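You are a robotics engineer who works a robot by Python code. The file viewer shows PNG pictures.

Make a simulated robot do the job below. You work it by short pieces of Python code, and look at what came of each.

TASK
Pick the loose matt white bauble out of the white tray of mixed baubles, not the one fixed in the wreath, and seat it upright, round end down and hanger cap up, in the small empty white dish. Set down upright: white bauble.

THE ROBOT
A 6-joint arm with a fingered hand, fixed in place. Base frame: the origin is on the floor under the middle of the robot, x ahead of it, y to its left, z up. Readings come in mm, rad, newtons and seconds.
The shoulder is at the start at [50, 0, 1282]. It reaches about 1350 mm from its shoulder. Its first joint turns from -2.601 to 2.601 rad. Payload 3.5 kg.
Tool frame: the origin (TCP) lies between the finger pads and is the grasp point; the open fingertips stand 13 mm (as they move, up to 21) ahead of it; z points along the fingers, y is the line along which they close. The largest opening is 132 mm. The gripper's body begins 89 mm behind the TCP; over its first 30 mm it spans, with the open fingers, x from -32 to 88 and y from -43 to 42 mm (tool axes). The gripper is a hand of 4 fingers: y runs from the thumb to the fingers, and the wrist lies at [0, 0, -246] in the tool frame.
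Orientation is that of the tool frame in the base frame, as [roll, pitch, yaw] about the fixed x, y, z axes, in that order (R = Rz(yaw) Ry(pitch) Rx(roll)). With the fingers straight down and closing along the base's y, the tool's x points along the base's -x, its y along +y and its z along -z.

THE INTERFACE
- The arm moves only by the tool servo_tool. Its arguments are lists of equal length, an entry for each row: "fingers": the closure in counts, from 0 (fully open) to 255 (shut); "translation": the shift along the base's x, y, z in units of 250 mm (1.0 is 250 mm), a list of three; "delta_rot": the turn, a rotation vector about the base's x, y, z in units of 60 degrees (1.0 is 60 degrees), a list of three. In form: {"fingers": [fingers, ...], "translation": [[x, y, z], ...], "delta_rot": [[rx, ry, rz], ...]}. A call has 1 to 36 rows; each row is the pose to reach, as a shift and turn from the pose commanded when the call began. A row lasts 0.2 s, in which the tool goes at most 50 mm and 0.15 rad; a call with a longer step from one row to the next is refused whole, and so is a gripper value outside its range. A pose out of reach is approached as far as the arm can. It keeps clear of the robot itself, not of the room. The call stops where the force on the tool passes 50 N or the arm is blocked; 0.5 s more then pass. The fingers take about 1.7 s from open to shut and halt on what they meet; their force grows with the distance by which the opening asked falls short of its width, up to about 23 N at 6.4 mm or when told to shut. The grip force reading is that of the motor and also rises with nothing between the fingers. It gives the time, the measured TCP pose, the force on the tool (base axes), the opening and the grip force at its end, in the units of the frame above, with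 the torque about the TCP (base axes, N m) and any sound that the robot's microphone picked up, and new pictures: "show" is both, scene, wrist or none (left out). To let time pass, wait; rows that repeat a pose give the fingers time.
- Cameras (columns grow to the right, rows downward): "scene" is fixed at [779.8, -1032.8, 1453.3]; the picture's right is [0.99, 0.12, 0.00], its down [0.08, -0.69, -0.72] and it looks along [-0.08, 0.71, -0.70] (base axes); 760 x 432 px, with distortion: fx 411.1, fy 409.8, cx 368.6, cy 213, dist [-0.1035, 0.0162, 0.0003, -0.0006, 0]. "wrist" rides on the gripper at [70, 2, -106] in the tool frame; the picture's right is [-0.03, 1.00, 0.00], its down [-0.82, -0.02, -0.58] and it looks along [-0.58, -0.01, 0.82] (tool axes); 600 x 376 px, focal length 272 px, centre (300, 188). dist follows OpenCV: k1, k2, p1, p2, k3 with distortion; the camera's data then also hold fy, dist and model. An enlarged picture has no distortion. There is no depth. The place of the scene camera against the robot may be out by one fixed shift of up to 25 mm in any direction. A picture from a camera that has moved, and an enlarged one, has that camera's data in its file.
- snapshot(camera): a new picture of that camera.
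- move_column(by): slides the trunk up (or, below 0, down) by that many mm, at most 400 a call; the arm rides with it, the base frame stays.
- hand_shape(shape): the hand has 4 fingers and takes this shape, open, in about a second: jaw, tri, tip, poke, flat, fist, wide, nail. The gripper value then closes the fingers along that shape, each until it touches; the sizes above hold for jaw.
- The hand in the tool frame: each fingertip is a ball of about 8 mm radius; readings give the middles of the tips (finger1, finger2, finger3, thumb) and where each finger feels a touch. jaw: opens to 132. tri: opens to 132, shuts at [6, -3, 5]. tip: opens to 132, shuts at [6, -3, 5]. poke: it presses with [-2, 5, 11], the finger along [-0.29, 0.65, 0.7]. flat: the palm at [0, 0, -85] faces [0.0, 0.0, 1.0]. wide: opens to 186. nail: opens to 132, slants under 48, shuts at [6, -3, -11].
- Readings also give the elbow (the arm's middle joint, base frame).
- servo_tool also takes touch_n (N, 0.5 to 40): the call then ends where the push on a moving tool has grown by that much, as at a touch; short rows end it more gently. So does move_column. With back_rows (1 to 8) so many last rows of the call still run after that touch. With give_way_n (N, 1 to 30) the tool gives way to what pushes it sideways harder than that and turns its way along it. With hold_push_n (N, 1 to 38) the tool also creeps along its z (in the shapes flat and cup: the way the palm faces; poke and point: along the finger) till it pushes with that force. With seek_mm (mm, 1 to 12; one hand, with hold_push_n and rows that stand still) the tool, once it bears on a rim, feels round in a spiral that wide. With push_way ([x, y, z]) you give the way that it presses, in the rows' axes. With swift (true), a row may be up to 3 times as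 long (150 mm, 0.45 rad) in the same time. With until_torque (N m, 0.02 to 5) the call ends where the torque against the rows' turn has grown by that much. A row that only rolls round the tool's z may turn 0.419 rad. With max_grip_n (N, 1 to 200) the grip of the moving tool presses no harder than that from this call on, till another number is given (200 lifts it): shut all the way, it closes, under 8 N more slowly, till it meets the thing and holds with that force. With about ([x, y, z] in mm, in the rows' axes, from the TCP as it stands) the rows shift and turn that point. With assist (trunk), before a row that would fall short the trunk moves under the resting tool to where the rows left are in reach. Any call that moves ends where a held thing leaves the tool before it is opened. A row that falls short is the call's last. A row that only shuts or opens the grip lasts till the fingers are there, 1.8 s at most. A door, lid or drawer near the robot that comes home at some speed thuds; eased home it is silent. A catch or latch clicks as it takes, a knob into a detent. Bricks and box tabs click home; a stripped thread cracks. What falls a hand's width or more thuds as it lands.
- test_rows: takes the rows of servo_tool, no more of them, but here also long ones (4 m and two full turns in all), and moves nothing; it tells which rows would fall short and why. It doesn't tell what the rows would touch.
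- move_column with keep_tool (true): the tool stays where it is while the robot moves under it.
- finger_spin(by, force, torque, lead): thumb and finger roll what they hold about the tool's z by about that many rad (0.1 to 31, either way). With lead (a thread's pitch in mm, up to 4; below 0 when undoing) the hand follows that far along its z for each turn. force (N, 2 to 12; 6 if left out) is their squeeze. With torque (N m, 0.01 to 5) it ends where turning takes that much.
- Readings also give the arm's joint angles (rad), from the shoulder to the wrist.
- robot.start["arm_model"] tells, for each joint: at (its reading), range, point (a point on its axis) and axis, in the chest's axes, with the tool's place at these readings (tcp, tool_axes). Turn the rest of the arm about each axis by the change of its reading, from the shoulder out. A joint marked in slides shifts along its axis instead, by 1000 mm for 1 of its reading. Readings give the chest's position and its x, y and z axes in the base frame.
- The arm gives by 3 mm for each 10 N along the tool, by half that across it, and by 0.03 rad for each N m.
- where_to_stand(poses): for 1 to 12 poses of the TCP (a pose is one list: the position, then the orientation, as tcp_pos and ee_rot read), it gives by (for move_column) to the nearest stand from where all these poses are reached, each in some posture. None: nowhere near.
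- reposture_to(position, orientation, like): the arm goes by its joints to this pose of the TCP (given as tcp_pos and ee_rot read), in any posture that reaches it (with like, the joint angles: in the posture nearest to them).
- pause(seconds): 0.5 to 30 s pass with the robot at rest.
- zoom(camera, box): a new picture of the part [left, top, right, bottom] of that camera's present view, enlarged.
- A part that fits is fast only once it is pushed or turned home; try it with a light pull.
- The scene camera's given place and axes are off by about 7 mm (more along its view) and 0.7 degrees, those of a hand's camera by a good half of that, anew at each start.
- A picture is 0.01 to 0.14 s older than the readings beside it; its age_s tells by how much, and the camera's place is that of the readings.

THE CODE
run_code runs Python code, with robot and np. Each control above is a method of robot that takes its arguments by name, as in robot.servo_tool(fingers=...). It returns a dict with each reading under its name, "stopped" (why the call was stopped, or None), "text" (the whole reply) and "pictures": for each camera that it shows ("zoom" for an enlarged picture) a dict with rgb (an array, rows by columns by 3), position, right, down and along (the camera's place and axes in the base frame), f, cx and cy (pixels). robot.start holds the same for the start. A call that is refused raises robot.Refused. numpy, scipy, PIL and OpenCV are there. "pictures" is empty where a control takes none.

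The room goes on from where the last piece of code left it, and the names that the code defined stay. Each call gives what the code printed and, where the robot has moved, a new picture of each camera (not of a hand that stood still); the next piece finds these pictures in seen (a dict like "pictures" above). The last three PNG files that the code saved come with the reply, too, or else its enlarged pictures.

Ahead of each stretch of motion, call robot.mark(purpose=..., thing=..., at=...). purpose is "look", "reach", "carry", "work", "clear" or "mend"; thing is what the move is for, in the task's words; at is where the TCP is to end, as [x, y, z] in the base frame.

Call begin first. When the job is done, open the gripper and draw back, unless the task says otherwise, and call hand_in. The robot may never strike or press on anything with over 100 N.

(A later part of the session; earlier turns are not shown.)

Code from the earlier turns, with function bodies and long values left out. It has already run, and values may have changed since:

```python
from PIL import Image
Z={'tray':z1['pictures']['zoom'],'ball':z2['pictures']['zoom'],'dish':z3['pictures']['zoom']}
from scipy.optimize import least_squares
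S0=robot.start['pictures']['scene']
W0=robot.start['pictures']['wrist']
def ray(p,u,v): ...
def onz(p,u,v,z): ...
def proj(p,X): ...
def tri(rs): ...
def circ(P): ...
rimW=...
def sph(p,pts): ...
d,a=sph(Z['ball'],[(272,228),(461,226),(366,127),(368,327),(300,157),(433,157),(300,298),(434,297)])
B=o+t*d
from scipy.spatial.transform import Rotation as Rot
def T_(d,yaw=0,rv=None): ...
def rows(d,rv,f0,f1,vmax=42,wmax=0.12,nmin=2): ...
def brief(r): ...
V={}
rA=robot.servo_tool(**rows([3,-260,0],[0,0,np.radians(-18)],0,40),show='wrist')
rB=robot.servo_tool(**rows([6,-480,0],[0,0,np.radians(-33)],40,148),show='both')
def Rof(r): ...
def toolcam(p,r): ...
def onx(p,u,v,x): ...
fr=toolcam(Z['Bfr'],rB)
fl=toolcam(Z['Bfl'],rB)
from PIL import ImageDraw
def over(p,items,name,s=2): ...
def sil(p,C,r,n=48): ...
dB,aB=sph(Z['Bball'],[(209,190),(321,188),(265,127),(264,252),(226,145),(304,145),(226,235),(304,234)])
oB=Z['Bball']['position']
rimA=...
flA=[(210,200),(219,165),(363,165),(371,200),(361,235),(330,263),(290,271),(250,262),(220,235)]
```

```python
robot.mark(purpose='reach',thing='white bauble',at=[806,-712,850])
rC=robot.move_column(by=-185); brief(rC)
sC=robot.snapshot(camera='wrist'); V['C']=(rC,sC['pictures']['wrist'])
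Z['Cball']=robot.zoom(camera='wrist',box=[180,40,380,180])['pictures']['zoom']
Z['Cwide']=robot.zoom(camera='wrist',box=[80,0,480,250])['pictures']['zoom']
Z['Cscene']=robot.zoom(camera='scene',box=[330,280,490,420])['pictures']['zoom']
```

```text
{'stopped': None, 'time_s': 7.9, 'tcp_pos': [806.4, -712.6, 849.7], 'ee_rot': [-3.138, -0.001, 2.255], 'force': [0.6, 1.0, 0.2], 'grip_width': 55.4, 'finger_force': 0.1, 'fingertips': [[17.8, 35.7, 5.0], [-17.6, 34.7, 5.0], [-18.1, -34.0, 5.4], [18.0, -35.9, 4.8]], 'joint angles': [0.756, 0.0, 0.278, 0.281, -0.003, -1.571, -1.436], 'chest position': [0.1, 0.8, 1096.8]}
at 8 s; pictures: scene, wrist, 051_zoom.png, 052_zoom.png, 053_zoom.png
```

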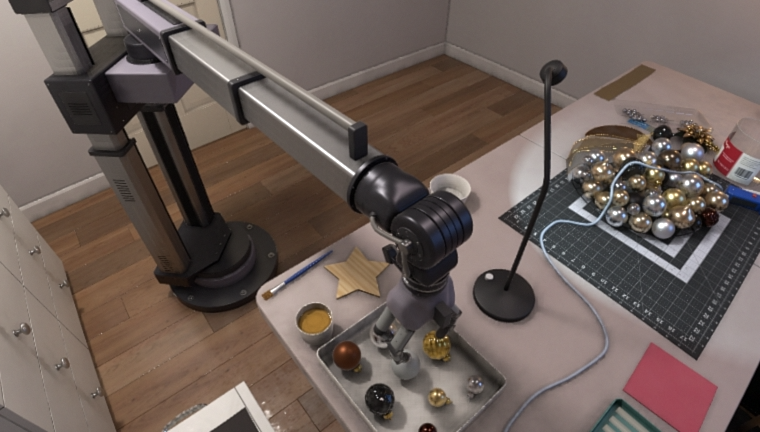

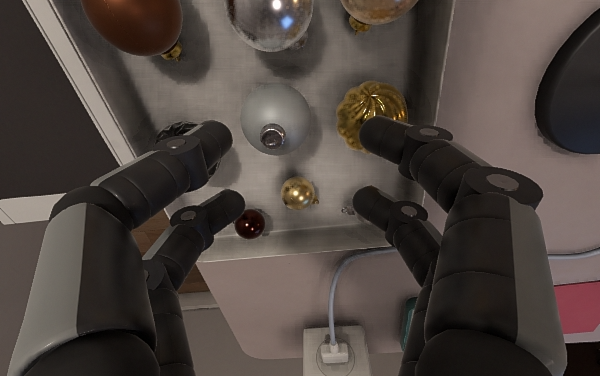

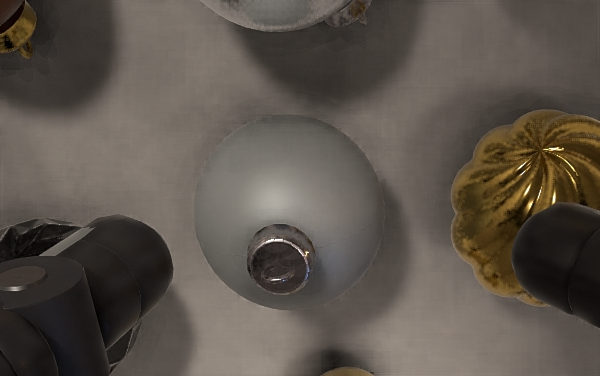

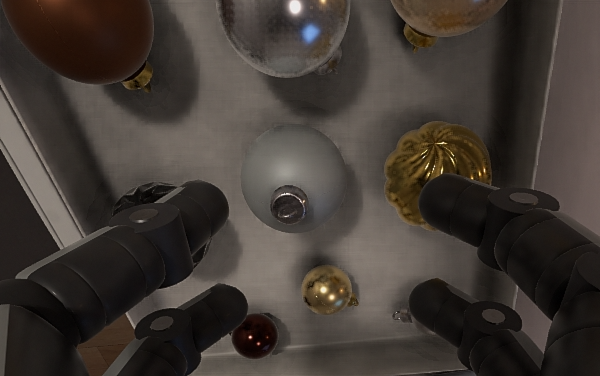

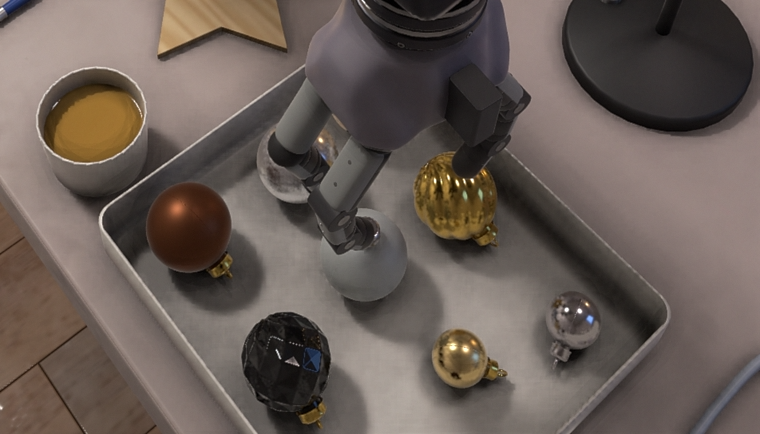

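```python
from scipy.ndimage import map_coordinates, gaussian_filter
Z['Cfr']=robot.zoom(camera='wrist',box=[340,95,500,235])['pictures']['zoom']
Z['Cfl']=robot.zoom(camera='wrist',box=[130,100,290,240])['pictures']['zoom']
def edges(p,P,w=5,sig=1.0,thr=1.5,closed=True):
    uv=proj(p,P); im=np.stack([gaussian_filter(p['rgb'][...,c].astype(float),sig) for c in range(3)],-1)
    tg=np.roll(uv,-1,0)-np.roll(uv,1,0); nr=np.c_[tg[:,1],-tg[:,0]]; nr/=np.linalg.norm(nr,axis=1)[:,None]
    out=[]; s=np.arange(-w,w+.01,.25); H,Wd=im.shape[:2]
    for q,n in zip(uv,nr):
        if not(w<q[0]<Wd-w and w<q[1]<H-w): continue
        L=q+np.outer(s,n); v=np.stack([map_coordinates(im[...,c],[L[:,1]-.5,L[:,0]-.5],order=3,mode='nearest') for c in range(3)],-1)
        g=np.linalg.norm(np.gradient(v,.25,axis=0),axis=1); i=g.argmax()
        if g[i]>thr and 0<i<len(s)-1: out.append(L[i])
    return np.array(out)
def refsph(p,pts,w=4,it=2):
    d,a=sph(p,pts)
    for k in range(it):
        E=edges(p,sil(p,p['position']+d*200,200*np.sin(a),72),w=w)
        for j in range(4):
            d,a=sph(p,E); res=np.array([np.arccos(ray(p,*q)[1]@d)-a for q in E])*p['f']
            E=E[np.abs(res)<max(0.7,2*np.std(res))]
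        w=3
    return d,a,E,np.std(res)
OB={}
OB['S']=refsph(Z['ball'],[(272,228),(461,226),(366,127),(368,327)])
OB['B']=refsph(Z['Bball'],[(209,190),(321,188),(265,127),(264,252)])
OB['C']=refsph(Z['Cball'],[(194,212),(385,210),(290,114),(288,310)])
for k,v in OB.items(): print(k,v[0],v[1],len(v[2]),v[3])
oC=Z['Cball']['position']
print(oB,oC)
for R_ in (24,24.5,25): print(R_,oB+OB['B'][0]*R_/np.sin(OB['B'][1]),oC+OB['C'][0]*R_/np.sin(OB['C'][1]))
print(tri([(oB,OB['B'][0]),(oC,OB['C'][0])]))
def show(p,E,name,s=2):
    im=Image.fromarray(p['rgb']).resize((p['rgb'].shape[1]*s,p['rgb'].shape[0]*s),Image.LANCZOS); dr=ImageDraw.Draw(im)
    for u,v in E: dr.ellipse([u*s-1,v*s-1,u*s+1,v*s+1],fill='red')
    im.save(name)
show(Z['Cball'],OB['C'][2],'o1.png'); show(Z['Cfr'],[],'o2.png'); show(Z['Cfl'],[],'o3.png')
```

```text
S [ 0.03506804  0.43255486 -0.90092537] 0.033746486061666 60 0.20702761436332964
B [ 0.08497341 -0.17743978 -0.98045635] 0.0659588248262444 60 0.18501834067610093
C [ 0.15214154 -0.34131188 -0.92755547] 0.12503508538130784 53 0.3043507469299189
[ 761.9 -656.  1141.5] [ 762.6 -657.3  955.8]
24 [ 792.84114267 -720.61067261  784.48904392] [ 791.87921021 -722.98450749  777.29456685]
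24.5 [ 793.48574981 -721.95672829  777.05131567] [ 792.48919376 -724.35293473  773.57570366]
25 [ 794.13035695 -723.30278397  769.61358741] [ 793.0991773  -725.72136197  769.85684047]
(array([ 792.43046072, -721.91992457,  779.22421889]), [np.float64(0.9373249341628391), np.float64(0.9373249341627582)])
at 8 s; pictures: o1.png, o2.png, o3.png
```

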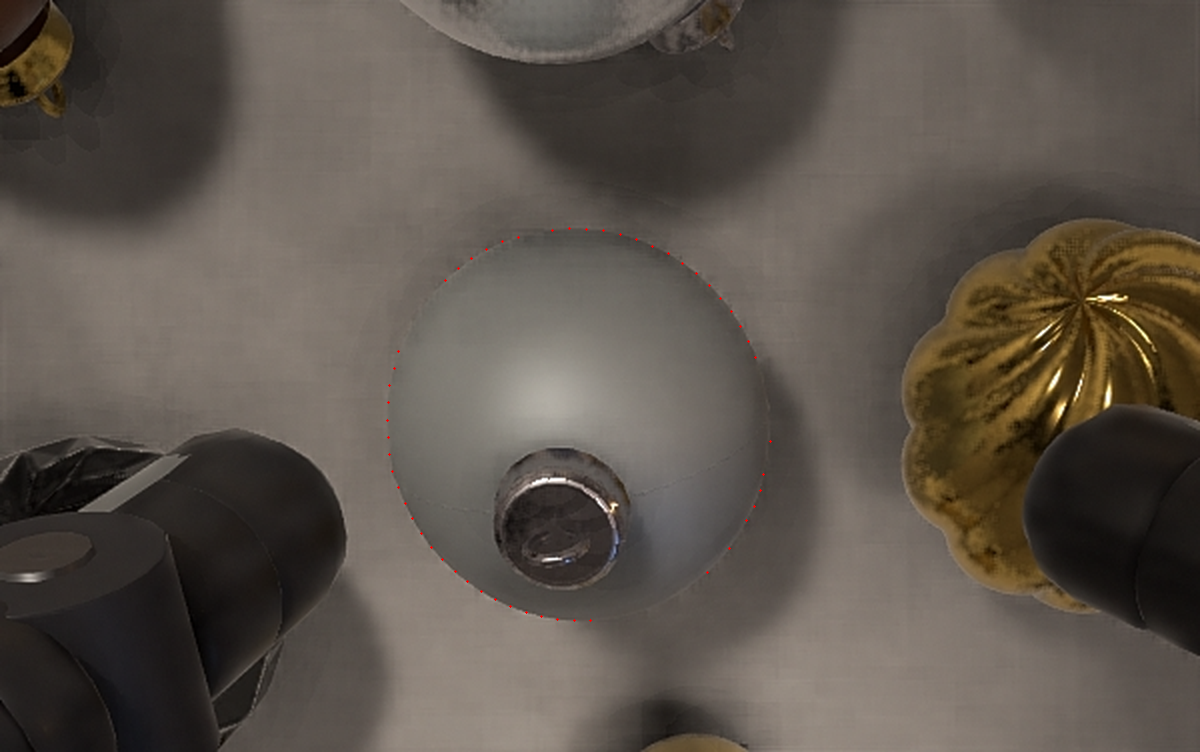

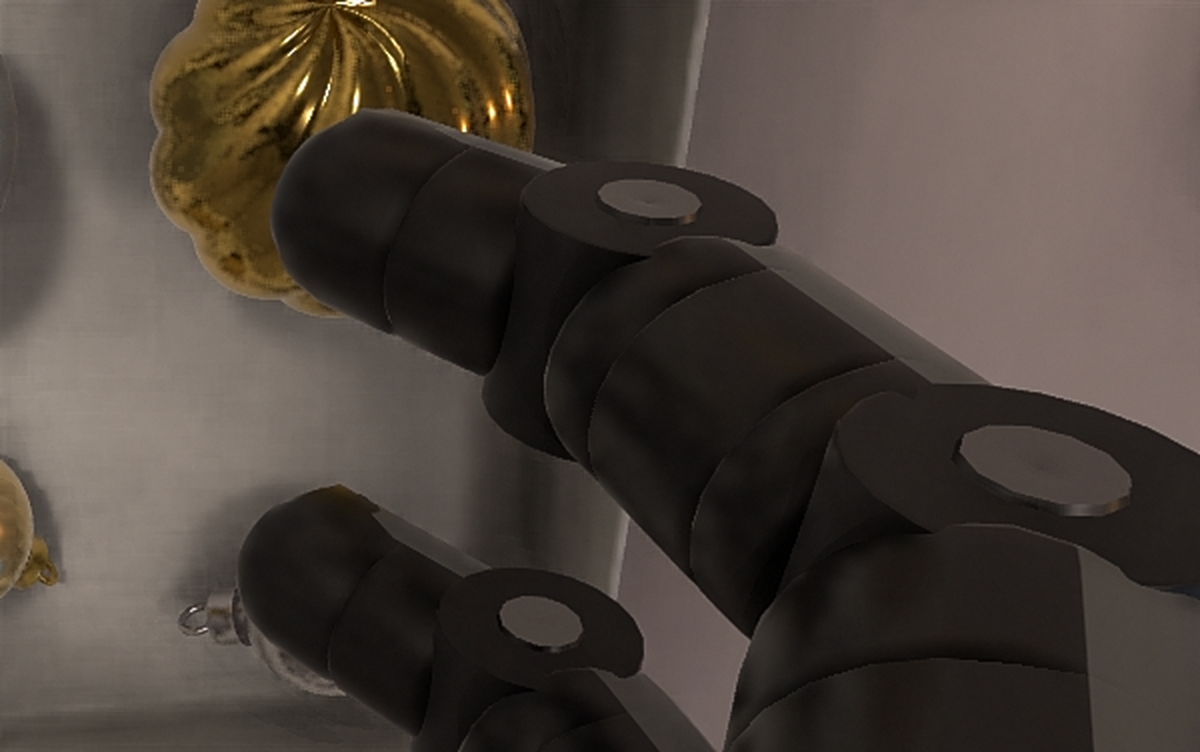

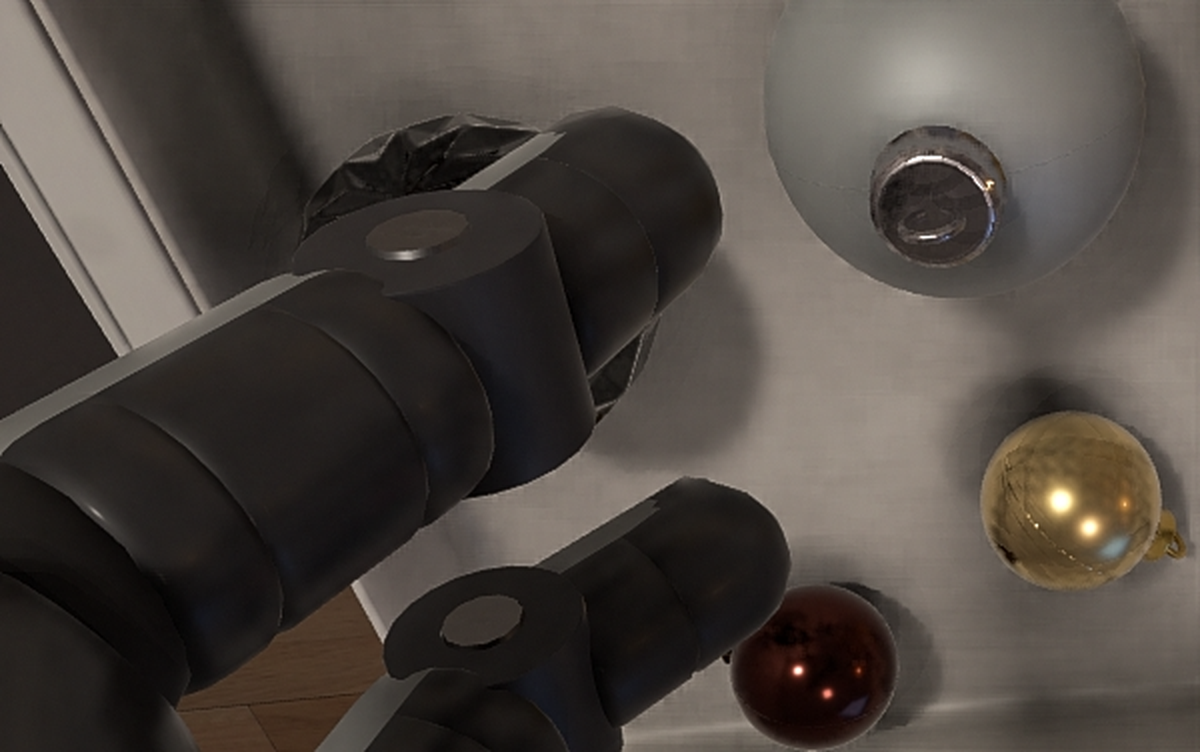

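```python
# nominal camera in the tool frame (mean of readings)
qs=[toolcam(p,r) for p,r in ((W0,robot.start),(V['A'][1],rA),(V['B'][1],rB),(V['C'][1],rC))]
c0=np.mean([q['position'] for q in qs],0); M0=np.mean([np.c_[q['right'],q['down'],q['along']] for q in qs],0)
U,_,Vt=np.linalg.svd(M0); M0=U@Vt; print(c0,M0.T.round(4))
def tcam(p,x):
    M=Rot.from_rotvec(x[3:6]).as_matrix()@M0
    q=dict(p); q.update(position=c0+x[:3],right=M[:,0],down=M[:,1],along=M[:,2]); return q
def wcam(p,t,R,x):
    q=tcam(p,x); q['position']=np.array(t)+R@q['position']
    for k in ('right','down','along'): q[k]=R@q[k]
    return q
tipobs=[('Cfr',0,[(272,210),(280,178),(305,143),(335,123),(280,255),(300,283),(320,299)]),('Cfr',1,[(238,575),(245,540),(268,512),(300,493),(245,610),(265,637)]),
 ('Cfl',3,[(722,210),(715,175),(690,138),(655,118),(712,250),(690,282)]),('Cfl',2,[(790,560),(783,528),(760,500),(725,483),(783,592),(765,618)])]
tips=np.array([[18,35.3,5.1],[-18,35.3,5.1],[-18,-35.3,5.1],[18,-35.3,5.1]])
def dist(p,uv,C):
    o,d=ray(p,*uv); return np.linalg.norm(np.cross(C-o,d))
def f(x,rf):
    res=[]
    for k,i,pts in tipobs:
        p=tcam(Z[k],x)
        res+=[(dist(p,np.array(q)/2,tips[i])-x[6])/0.4 for q in pts]
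    return np.r_[res,x[:3]/3,x[3:6]/0.005,(x[6]-8)/rf]
for rf in (0.05,1):
    s=least_squares(f,np.r_[np.zeros(6),8],args=(rf,)); print(s.x.round(4),s.fun.round(1))
    p=tcam(Z['Cball'],s.x); dd,aa=sph(p,OB['C'][2]); print('ball in tool',p['position']+dd*25/np.sin(aa))
    xc=s.x
    a=tcam(Z['Cfr'],xc);b=tcam(Z['Cfl'],xc)
    print('hinges',onx(a,325,100,27.5).round(1),onx(a,271,311,-8.5).round(1),onx(b,208,116,27.5).round(1),onx(b,241,310,-8.5).round(1),onx(a,522,233,29).round(1))
p=tcam(Z['Cball'],np.zeros(6)); dd,aa=sph(p,OB['C'][2]); print('uncorrected',p['position']+dd*25/np.sin(aa))
over(tcam(Z['Cfr'],xc),[(sil(tcam(Z['Cfr'],xc),t,xc[6]),'red') for t in tips],'o1.png')
over(tcam(Z['Cfl'],xc),[(sil(tcam(Z['Cfl'],xc),t,xc[6]),'red') for t in tips],'o2.png')
```

```text
[  70.70308206    1.04043721 -106.20131134] [[-2.540e-02  9.997e-01 -6.000e-04]
 [-8.160e-01 -2.110e-02 -5.776e-01]
 [-5.775e-01 -1.420e-02  8.163e-01]]
[-3.3742e+00  2.1669e+00  3.5639e+00  8.0000e-04  1.5000e-03  2.5000e-03
  7.9978e+00] [ 0.6  0.6  0.3  0.   0.2 -0.3 -0.4 -0.2 -0.3 -0.8 -0.5  0.3  0.3 -0.1
  0.1  0.2 -0.2 -0.8 -0.8  0.7  0.7  0.1 -0.5  0.4 -0.  -1.1  0.7  1.2
  0.2  0.3  0.5 -0. ]
ball in tool [ -4.47302264 -15.66698844  83.53966851]
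hinges [ 27.5  46.9 -14.4] [ -8.5  47.5 -13.7] [ 27.5 -40.3 -18. ] [ -8.5 -47.1 -13.7] [ 29.   51.5 -47.6]
[-3.3330e+00  2.1724e+00  3.4501e+00  8.0000e-04  1.6000e-03  2.5000e-03
  7.9740e+00] [ 0.6  0.6  0.3  0.1  0.2 -0.3 -0.4 -0.2 -0.3 -0.8 -0.5  0.3  0.4 -0.2
  0.1  0.3 -0.2 -0.8 -0.8  0.7  0.7  0.1 -0.5  0.4  0.  -1.1  0.7  1.2
  0.2  0.3  0.5 -0. ]
ball in tool [ -4.40736391 -15.66518796  83.43498121]
hinges [ 27.5  47.  -14.4] [ -8.5  47.5 -13.8] [ 27.5 -40.3 -18. ] [ -8.5 -47.2 -13.7] [ 29.   51.5 -47.6]
uncorrected [ -1.4204339  -17.51338327  79.8836733 ]
at 8 s; pictures: o1.png, o2.png
```

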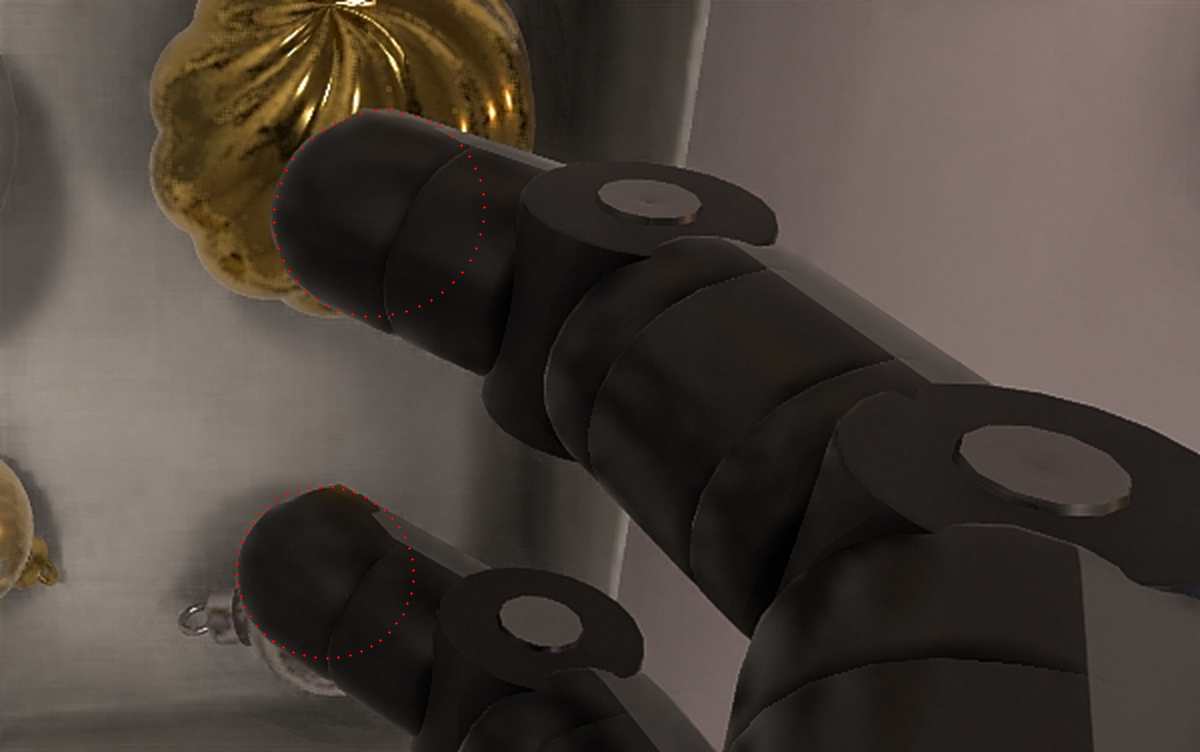

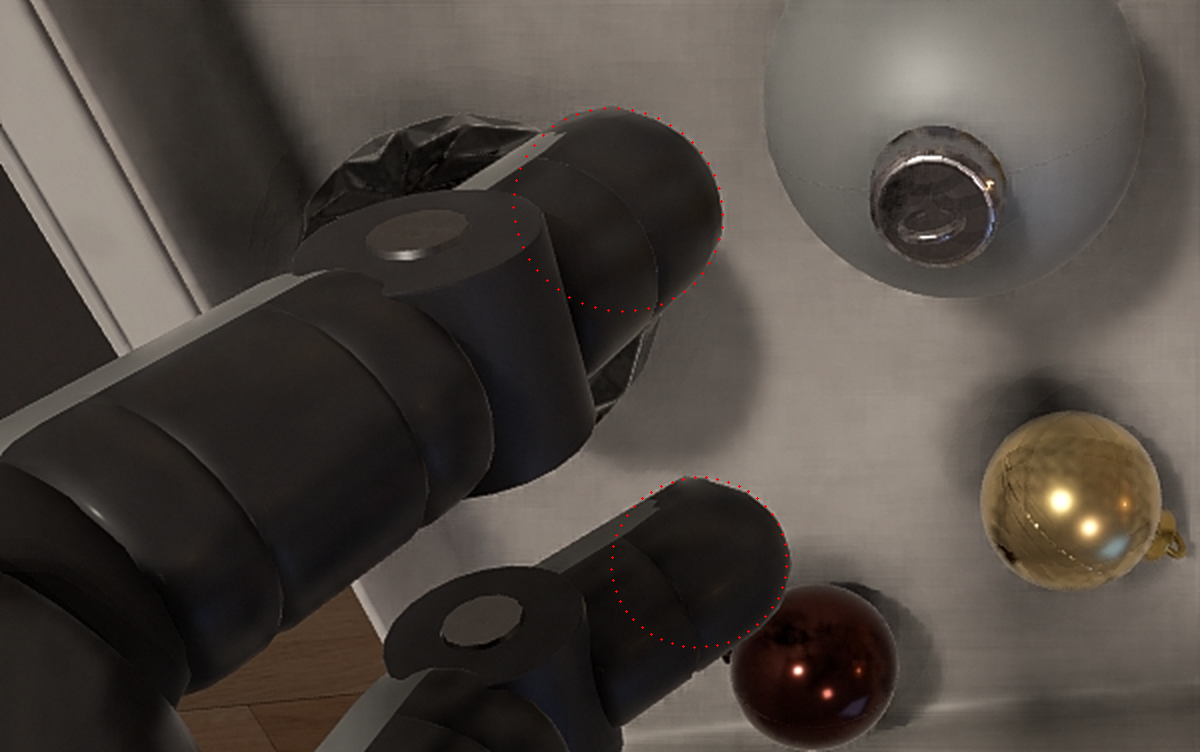

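```python
def Rz(yaw): return Rot.from_euler('xyz',[np.pi,0,yaw]).as_matrix()
def W(p,r,level=True):
    R=Rz(r['ee_rot'][2]) if level else Rof(r)
    return wcam(p,r['tcp_pos'],R,xc)
pC=W(Z['Cball'],rC); dd,aa=sph(pC,OB['C'][2]); BALL=pC['position']+dd*25/np.sin(aa); print('ball C',BALL)
pB=W(Z['Bball'],rB); dd,aa=sph(pB,OB['B'][2]); print('ball B',pB['position']+dd*25/np.sin(aa))
pw=W(Z['Cwide'],rC)
N={}
for n,p,pts in (('silver',pw,[(218,5),(235,50),(285,77),(330,58),(350,10)]),('silverB',pB,[(198,5),(215,52),(262,76),(305,55),(324,5)]),('gold',pw,[(384,170),(400,137),(436,121),(475,132),(493,165),(395,212)]),('goldB',pB,[(362,190),(380,143),(420,125),(462,145),(476,185),(460,228),(415,250),(375,230)]),('black',pB,[(63,250),(78,211),(110,198),(150,213),(170,255),(155,297),(120,311),(82,294)]),('sgold',pw,[(301,290),(326,265),(352,290),(327,315)])):
    dd,aa=sph(p,pts); zf=BALL[2]-25; t=(zf-p['position'][2])/(dd[2]-np.sin(aa)); X=p['position']+t*dd
    N[n]=(X,t*np.sin(aa)); e=X-BALL; print(n,X.round(1),round(t*np.sin(aa),1),'dist',np.linalg.norm(e[:2]).round(1),'az',np.degrees(np.arctan2(e[1],e[0])).round(1))
pA=W(Z['Adish'],rA); p0=W(Z['wdish'],robot.start)
for z in (770,775,780,785): print(z,circ([onz(pA,*q,z) for q in rimA]),circ([onz(p0,*q,z) for q in rimW]))
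for z in (735,740,745,750): print(z,circ([onz(pA,*q,z) for q in flA]),circ([onz(p0,*q,z) for q in [(235,96),(222,125),(224,160),(242,195),(268,221)]]))
# cap top
print('cap',tri([ray(pC,559/2,532/2),(BALL,np.array([0,0,1.]))]))
def clear(az,y,h,objs):
    u=np.array([np.cos(az),np.sin(az),0]); w=np.array([-u[1],u[0],0]); m={}
    for n in objs:
        X,r=N[n]; e=X-BALL; q=np.array([abs(e@w),abs(e@u),e[2]])
        a=np.array([18,y,h]); b=np.array([18,y+12.7,h+18.6]); s=np.clip((q-a)@(b-a)/((b-a)@(b-a)),0,1)
        d1=np.linalg.norm(q-a-s*(b-a))-8.3
        d2=np.hypot(max(abs(q[0]-18)-10,0),max(np.hypot(*(q-b)[1:])-9,0))
        m[n]=round(min(d1,d2)-r,1)
    return m
for h,y in ((5,31.5),(7,31),(9,30.3)):
    print('h',h,'y',y,'to ball',round(np.linalg.norm([18,y,h])-33,1))
    for az in (-10,0,30,35,39,45,84,124,129): print('  ',az,clear(np.radians(az),y,h,['silver','goldB','black']))
```

```text
ball C [ 797.0463929  -725.9166439   766.26501879]
ball B [ 798.47996228 -725.3374836   766.50501063]
silver [ 754.6 -671.4  766. ] 24.7 dist 69.1 az 127.9
silverB [ 756.7 -670.8  765.8] 24.6 dist 68.3 az 126.2
gold [ 849.2 -683.7  766.2] 24.9 dist 67.1 az 39.0
goldB [ 851.  -683.7  766.1] 24.8 dist 68.5 az 38.1
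black [ 760.3 -788.8  765.5] 24.2 dist 72.9 az -120.3
sgold [ 852.6 -773.9  756.3] 15.0 dist 73.4 az -40.8
770 (array([ 886.42101385, -267.39924197]), np.float64(50.90123634195626), np.float64(0.25624261656412994)) (array([ 887.54534907, -270.34994101]), np.float64(50.360686120951016), np.float64(0.36340823909432024))
775 (array([ 884.35683857, -266.6040764 ]), np.float64(50.20992743418171), np.float64(0.25276248884793884)) (array([ 885.3944887 , -266.24615737]), np.float64(49.67560210363669), np.float64(0.35846459762440275))
780 (array([ 882.29266329, -265.80891083]), np.float64(49.51861852641932), np.float64(0.249282361131767)) (array([ 883.24362833, -262.14237372]), np.float64(48.990518086328166), np.float64(0.35352095615448875))
785 (array([ 880.22848802, -265.01374526]), np.float64(48.82730961863906), np.float64(0.24580223341559027)) (array([ 881.09276796, -258.03859007]), np.float64(48.305434069026134), np.float64(0.3485773146846004))
735 (array([ 886.23240751, -267.31173055]), np.float64(39.639789557987925), np.float64(0.5335133988576902)) (array([ 886.43321294, -267.92691878]), np.float64(38.890343696199295), np.float64(0.2519872984360134))
740 (array([ 884.34977497, -266.58668347]), np.float64(39.14816516590899), np.float64(0.526896607918418)) (array([ 884.48317374, -264.21003635]), np.float64(38.40729525146115), np.float64(0.24885741927262275))
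745 (array([ 882.46714243, -265.86163639]), np.float64(38.65654077382699), np.float64(0.5202798169791005)) (array([ 882.53313453, -260.49315392]), np.float64(37.924246799328415), np.float64(0.24572754015979445))
750 (array([ 880.5845099 , -265.13658931]), np.float64(38.16491638173513), np.float64(0.5136630260398239)) (array([ 880.58309533, -256.7762715 ]), np.float64(37.44119834715634), np.float64(0.24259766104719627))
cap (array([ 796.93981101, -725.96473593,  797.58533313]), [np.float64(0.11692964531991298), np.float64(0.11692964531982182)])
h 5 y 31.5 to ball 3.6
   -10 {'silver': np.float64(-0.5), 'goldB': np.float64(2.5), 'black': np.float64(18.5)}
   0 {'silver': np.float64(5.4), 'goldB': np.float64(-2.9), 'black': np.float64(13.1)}
   30 {'silver': np.float64(22.3), 'goldB': np.float64(-0.3), 'black': np.float64(-0.8)}
   35 {'silver': np.float64(25.4), 'goldB': np.float64(0.5), 'black': np.float64(-0.2)}
   39 {'silver': np.float64(26.5), 'goldB': np.float64(1.1), 'black': np.float64(1.0)}
   45 {'silver': np.float64(22.7), 'goldB': np.float64(-0.2), 'black': np.float64(2.6)}
   84 {'silver': np.float64(0.5), 'goldB': np.float64(1.2), 'black': np.float64(-0.2)}
   124 {'silver': np.float64(0.9), 'goldB': np.float64(24.1), 'black': np.float64(15.5)}
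   129 {'silver': np.float64(1.6), 'goldB': np.float64(26.1), 'black': np.float64(18.3)}
h 7 y 31 to ball 3.5
   -10 {'silver': np.float64(0.9), 'goldB': np.float64(3.7), 'black': np.float64(18.7)}
   0 {'silver': np.float64(5.9), 'goldB': np.float64(-1.3), 'black': np.float64(13.4)}
   30 {'silver': np.float64(22.3), 'goldB': np.float64(1.5), 'black': np.float64(1.0)}
   35 {'silver': np.float64(25.4), 'goldB': np.float64(2.3), 'black': np.float64(1.6)}
   39 {'silver': np.float64(26.5), 'goldB': np.float64(2.8), 'black': np.float64(2.8)}
   45 {'silver': np.float64(22.7), 'goldB': np.float64(1.6), 'black': np.float64(4.4)}
   84 {'silver': np.float64(1.8), 'goldB': np.float64(2.4), 'black': np.float64(1.7)}
   124 {'silver': np.float64(2.6), 'goldB': np.float64(24.1), 'black': np.float64(15.8)}
   129 {'silver': np.float64(3.3), 'goldB': np.float64(26.0), 'black': np.float64(18.5)}
h 9 y 30.3 to ball 3.4
   -10 {'silver': np.float64(2.4), 'goldB': np.float64(4.4), 'black': np.float64(19.0)}
   0 {'silver': np.float64(6.5), 'goldB': np.float64(0.4), 'black': np.float64(13.9)}
   30 {'silver': np.float64(22.3), 'goldB': np.float64(3.5), 'black': np.float64(2.9)}
   35 {'silver': np.float64(25.3), 'goldB': np.float64(4.2), 'black': np.float64(3.6)}
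   39 {'silver': np.float64(26.4), 'goldB': np.float64(4.7), 'black': np.float64(4.7)}
   45 {'silver': np.float64(22.8), 'goldB': np.float64(3.6), 'black': np.float64(6.2)}
   84 {'silver': np.float64(3.2), 'goldB': np.float64(3.7), 'black': np.float64(3.6)}
   124 {'silver': np.float64(4.5), 'goldB': np.float64(24.0), 'black': np.float64(16.2)}
   129 {'silver': np.float64(5.2), 'goldB': np.float64(25.9), 'black': np.float64(18.8)}
at 8 s; pictures: none, as the robot has not moved
```

```python
robot.mark(purpose='reach',thing='white bauble',at=[797,-726,779.5])
rD=robot.servo_tool(**rows([-9.4,-13.3,0],[0,0,0],148,165,nmin=3),show='none'); brief(rD)
def measure(r,box=(200,60,400,220),guess=None,tag='D'):
    p=robot.zoom(camera='wrist',box=list(box))['pictures']['zoom']; Z[tag]=p
    q=tcam(p,xc)
    if guess is None: guess=Rz(r['ee_rot'][2]).T@(BALL-np.array(r['tcp_pos']))
    pts=proj(q,sil(q,guess,25,12))
    dd,aa,E,sd=refsph(q,pts,w=8,it=3)
    C=q['position']+dd*25/np.sin(aa); print('ball in tool',C.round(2),len(E),round(sd,2)); show(p,E,tag+'.png')
    return C,q
CD,qD=measure(rD)
```

```text
{'stopped': None, 'time_s': 8.9, 'tcp_pos': [796.5, -726.1, 850.1], 'ee_rot': [-3.14, -0.001, 2.255], 'force': [-0.2, -0.3, -0.2], 'grip_width': 45.5, 'finger_force': 0.1, 'fingertips': [[18.4, 29.8, 5.2], [-18.1, 30.5, 5.2], [-17.5, -29.1, 5.2], [18.5, -31.1, 5.4]], 'joint angles': [0.77, 0.0, 0.279, 0.283, -0.002, -1.571, -1.454], 'chest position': [0.9, -0.3, 1097.0]}
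ball in tool [-0.15 -0.14 84.3 ] 56 0.24
at 9 s; pictures: scene, wrist, D.png
```

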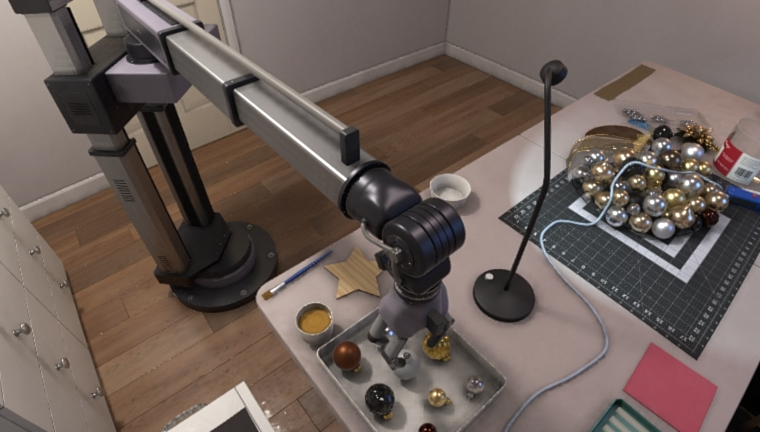

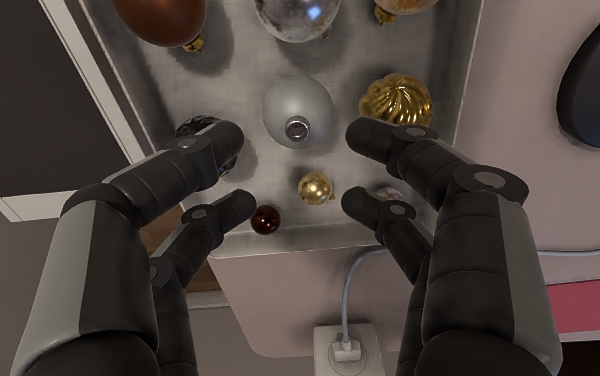

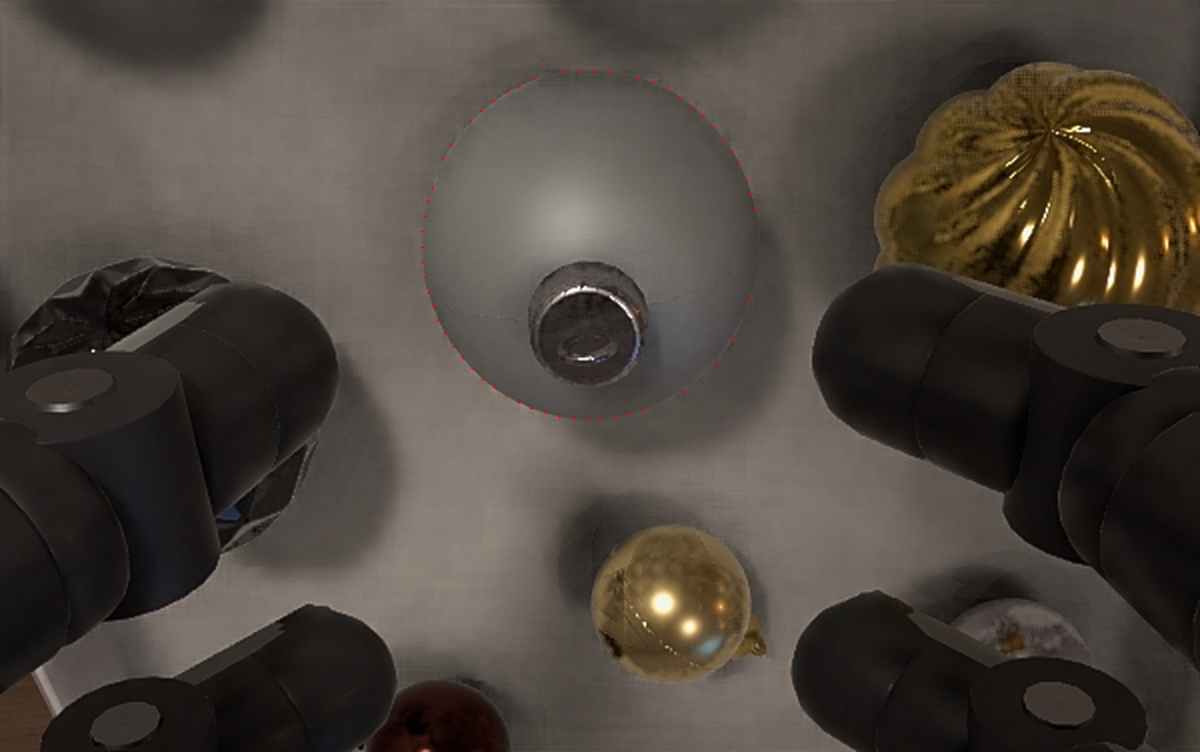

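```python
robot.mark(purpose='reach',thing='white bauble',at=[797,-726,779.5])
rE=robot.move_column(by=-70.7,touch_n=4); brief(rE); print(rE['text'])
CE,qE=measure(rE,box=(190,100,410,270),tag='E')
Z['Escene']=robot.zoom(camera='scene',box=[330,300,490,420])['pictures']['zoom']
Image.fromarray(Z['Escene']['rgb']).save('Es.png')
```

```text
{'stopped': None, 'time_s': 13.7, 'tcp_pos': [797.3, -725.6, 781.7], 'ee_rot': [-3.138, -0.001, 2.255], 'force': [-0.3, 0.6, -0.2], 'grip_width': 46.8, 'finger_force': 0.0, 'fingertips': [[17.8, 31.1, 5.3], [-17.6, 31.5, 5.1], [-18.3, -30.7, 5.3], [18.5, -31.1, 5.4]], 'joint angles': [0.77, 0.0, 0.279, 0.283, -0.003, -1.571, -1.452], 'chest position': [0.5, 0.2, 1026.9]}
time_s: 13.7
tcp_pos: [797.3, -725.6, 781.7]
ee_rot: [-3.138, -0.001, 2.255]
force: [-0.3, 0.6, -0.2]
ft_torque: [-0.01, 0.03, -0.01]
grip_width: 46.8
finger_force: 0.0
shape: jaw
fingertips: [[17.8, 31.1, 5.3], [-17.6, 31.5, 5.1], [-18.3, -30.7, 5.3], [18.5, -31.1, 5.4]]
joint angles: [0.77, 0.0, 0.279, 0.283, -0.003, -1.571, -1.452]
elbow: [726.7, -656.3, 1026.5]
trunk travel left (down, up): [-691.0, 279.0]
chest position: [0.5, 0.2, 1026.9]
chest axes: [[1.0, 0.0, 0.0], [0.0, 1.0, 0.0], [0.0, 0.0, 1.0]]
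ball in tool [-0.34 -0.51 13.76] 50 0.32
at 14 s; pictures: scene, wrist, E.png, Es.png
```

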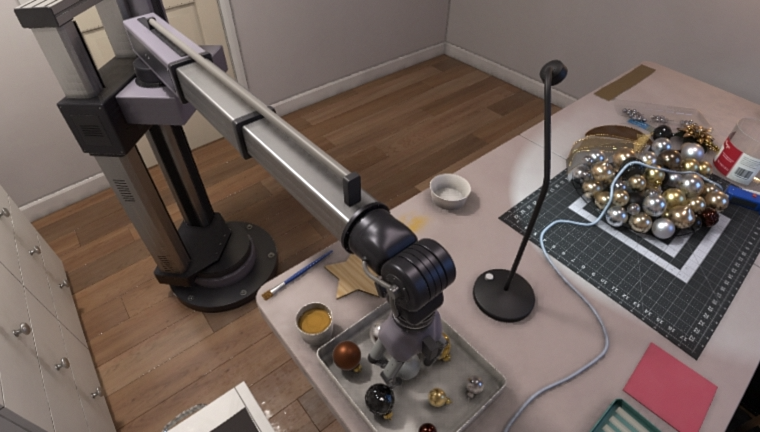

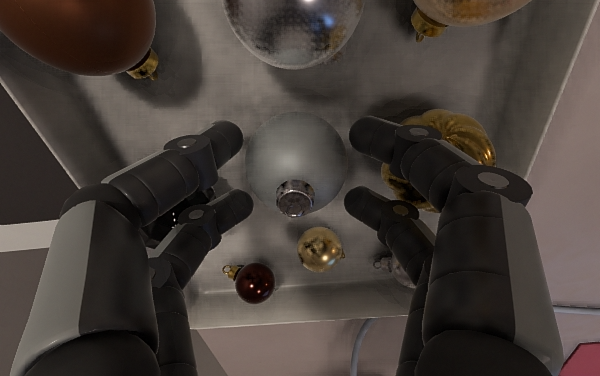

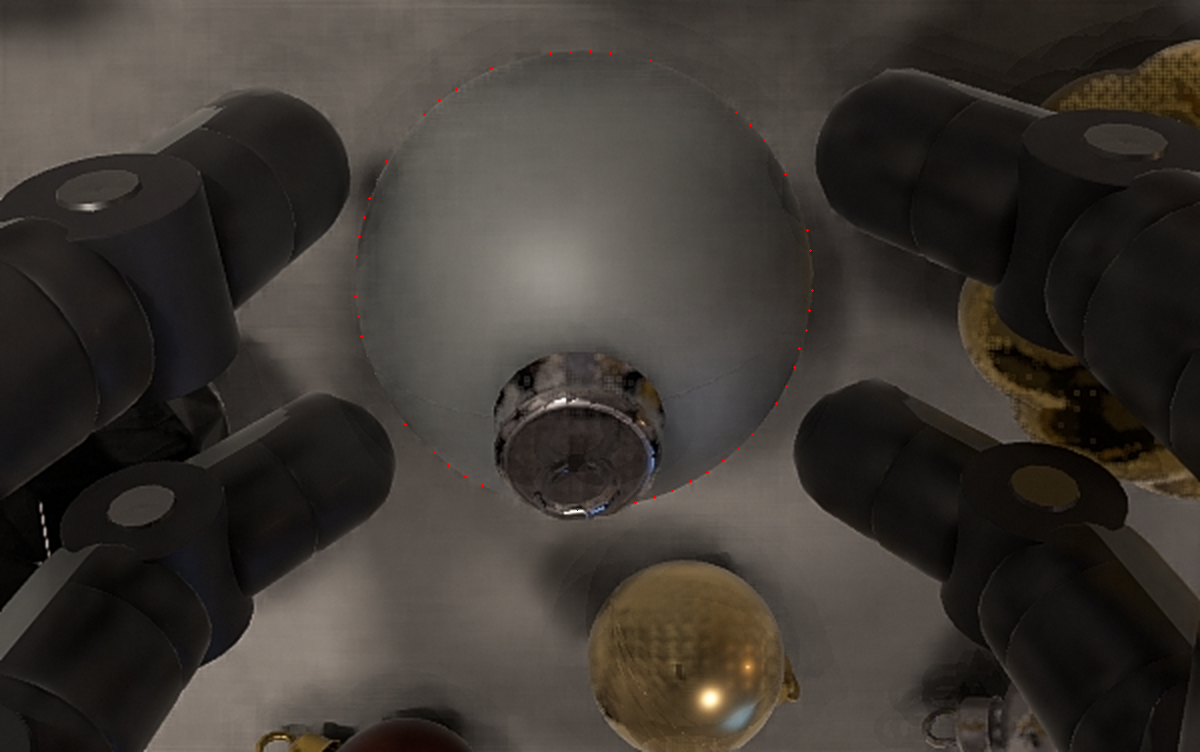

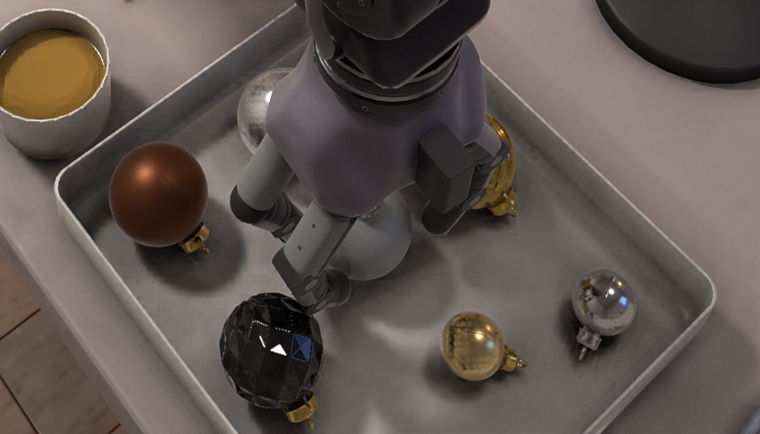

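```python
robot.mark(purpose='reach',thing='white bauble',at=[797,-726,780])
rF=robot.servo_tool(fingers=[255],translation=[[0,0,0]],delta_rot=[[0,0,0]],max_grip_n=6,show='none'); print(rF['text'])
CF,qF=measure(rF,box=(190,100,410,270),guess=CE,tag='F')
```

```text
time_s: 14.8
tcp_pos: [797.2, -725.7, 781.3]
ee_rot: [-3.138, -0.001, 2.255]
force: [0.3, 0.2, 1.9]
mean force: [-0.24, -0.14, 0.43]
ft_torque: [0.02, 0.01, -0.01]
grip_width: 33.4
finger_force: 4.6
shape: jaw
fingertips: [[18.4, 25.2, 4.7], [-17.1, 26.3, 5.1], [-17.9, -24.3, 4.3], [19.2, -22.8, 4.8]]
touch: [[14.7, 21.3, 6.1], [-15.6, 21.0, 6.0], [-15.4, -19.1, 6.1], [16.1, -18.0, 5.8]]
joint angles: [0.77, 0.0, 0.278, 0.283, -0.003, -1.571, -1.452]
elbow: [724.4, -655.0, 1027.3]
joints allow a turn about the tool's z of: [4.363, -1.571]
trunk travel left (down, up): [-691.0, 279.0]
chest position: [-0.6, 0.1, 1025.7]
chest axes: [[1.0, 0.0, 0.0001], [0.0, 1.0, -0.0001], [-0.0001, 0.0001, 1.0]]
ball in tool [-1.76 -0.03 15.74] 37 1.3
at 15 s; pictures: scene, wrist, F.png
```

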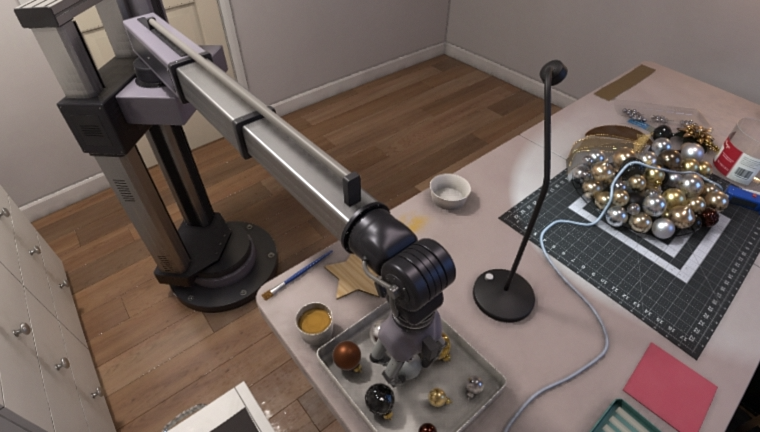

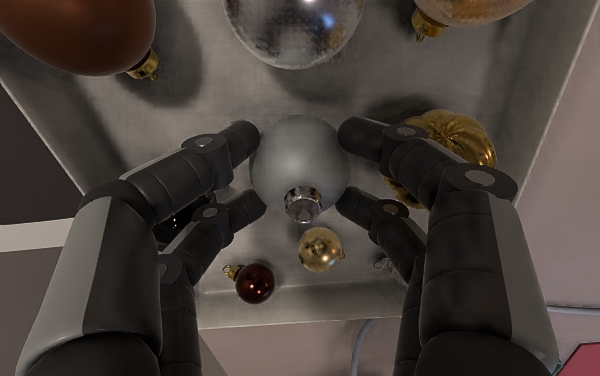

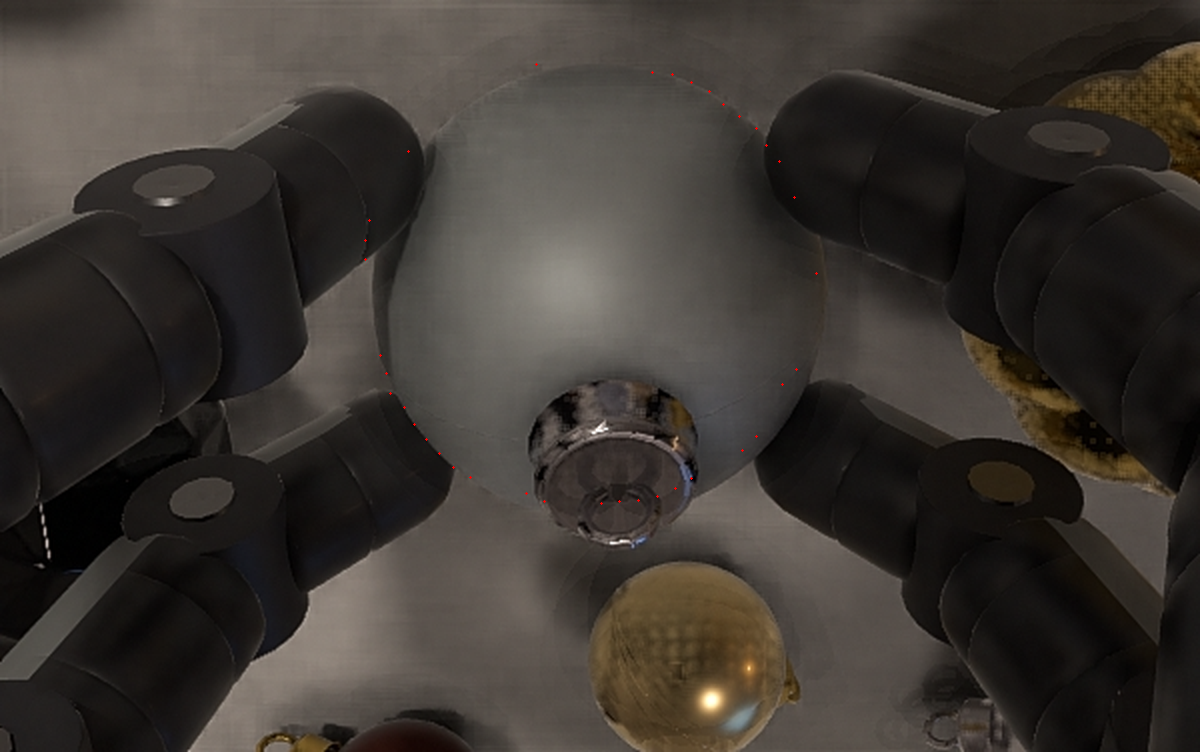

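```python
robot.mark(purpose='carry',thing='white bauble',at=[797,-726,855])
rG=robot.move_column(by=75); print(rG['text'])
CG,qG=measure(rG,box=(190,100,410,270),guess=np.array([-1.9,1.2,13.8]),tag='G')
Z['Gcap']=robot.zoom(camera='wrist',box=[262,175,342,235])['pictures']['zoom']
Z['Gscene']=robot.zoom(camera='scene',box=[330,280,490,420])['pictures']['zoom']
Image.fromarray(Z['Gcap']['rgb']).save('Gc.png');Image.fromarray(Z['Gscene']['rgb']).save('Gs.png')
```

```text
time_s: 16.3
tcp_pos: [797.0, -725.2, 854.0]
ee_rot: [-3.138, -0.001, 2.255]
force: [0.6, -0.5, 0.5]
ft_torque: [0.03, -0.01, 0.01]
grip_width: 30.8
finger_force: 4.8
shape: jaw
fingertips: [[18.1, 24.9, 5.8], [-17.7, 25.3, 4.4], [-17.9, -24.3, 4.3], [18.1, -23.5, 6.2]]
touch: [[14.4, 20.2, 5.7], [-14.7, 20.1, 6.1], [-14.7, -19.1, 7.8], [14.8, -18.1, 6.6]]
joint angles: [0.771, 0.0, 0.279, 0.283, -0.003, -1.571, -1.452]
elbow: [726.8, -653.6, 1101.9]
trunk travel left (down, up): [-766.0, 204.0]
chest position: [0.2, -0.9, 1100.9]
chest axes: [[1.0, 0.0, -0.0001], [0.0, 1.0, 0.0001], [0.0001, -0.0001, 1.0]]
ball in tool [-1.66  0.61 14.06] 50 0.17
at 16 s; pictures: scene, wrist, G.png, Gc.png, Gs.png
```

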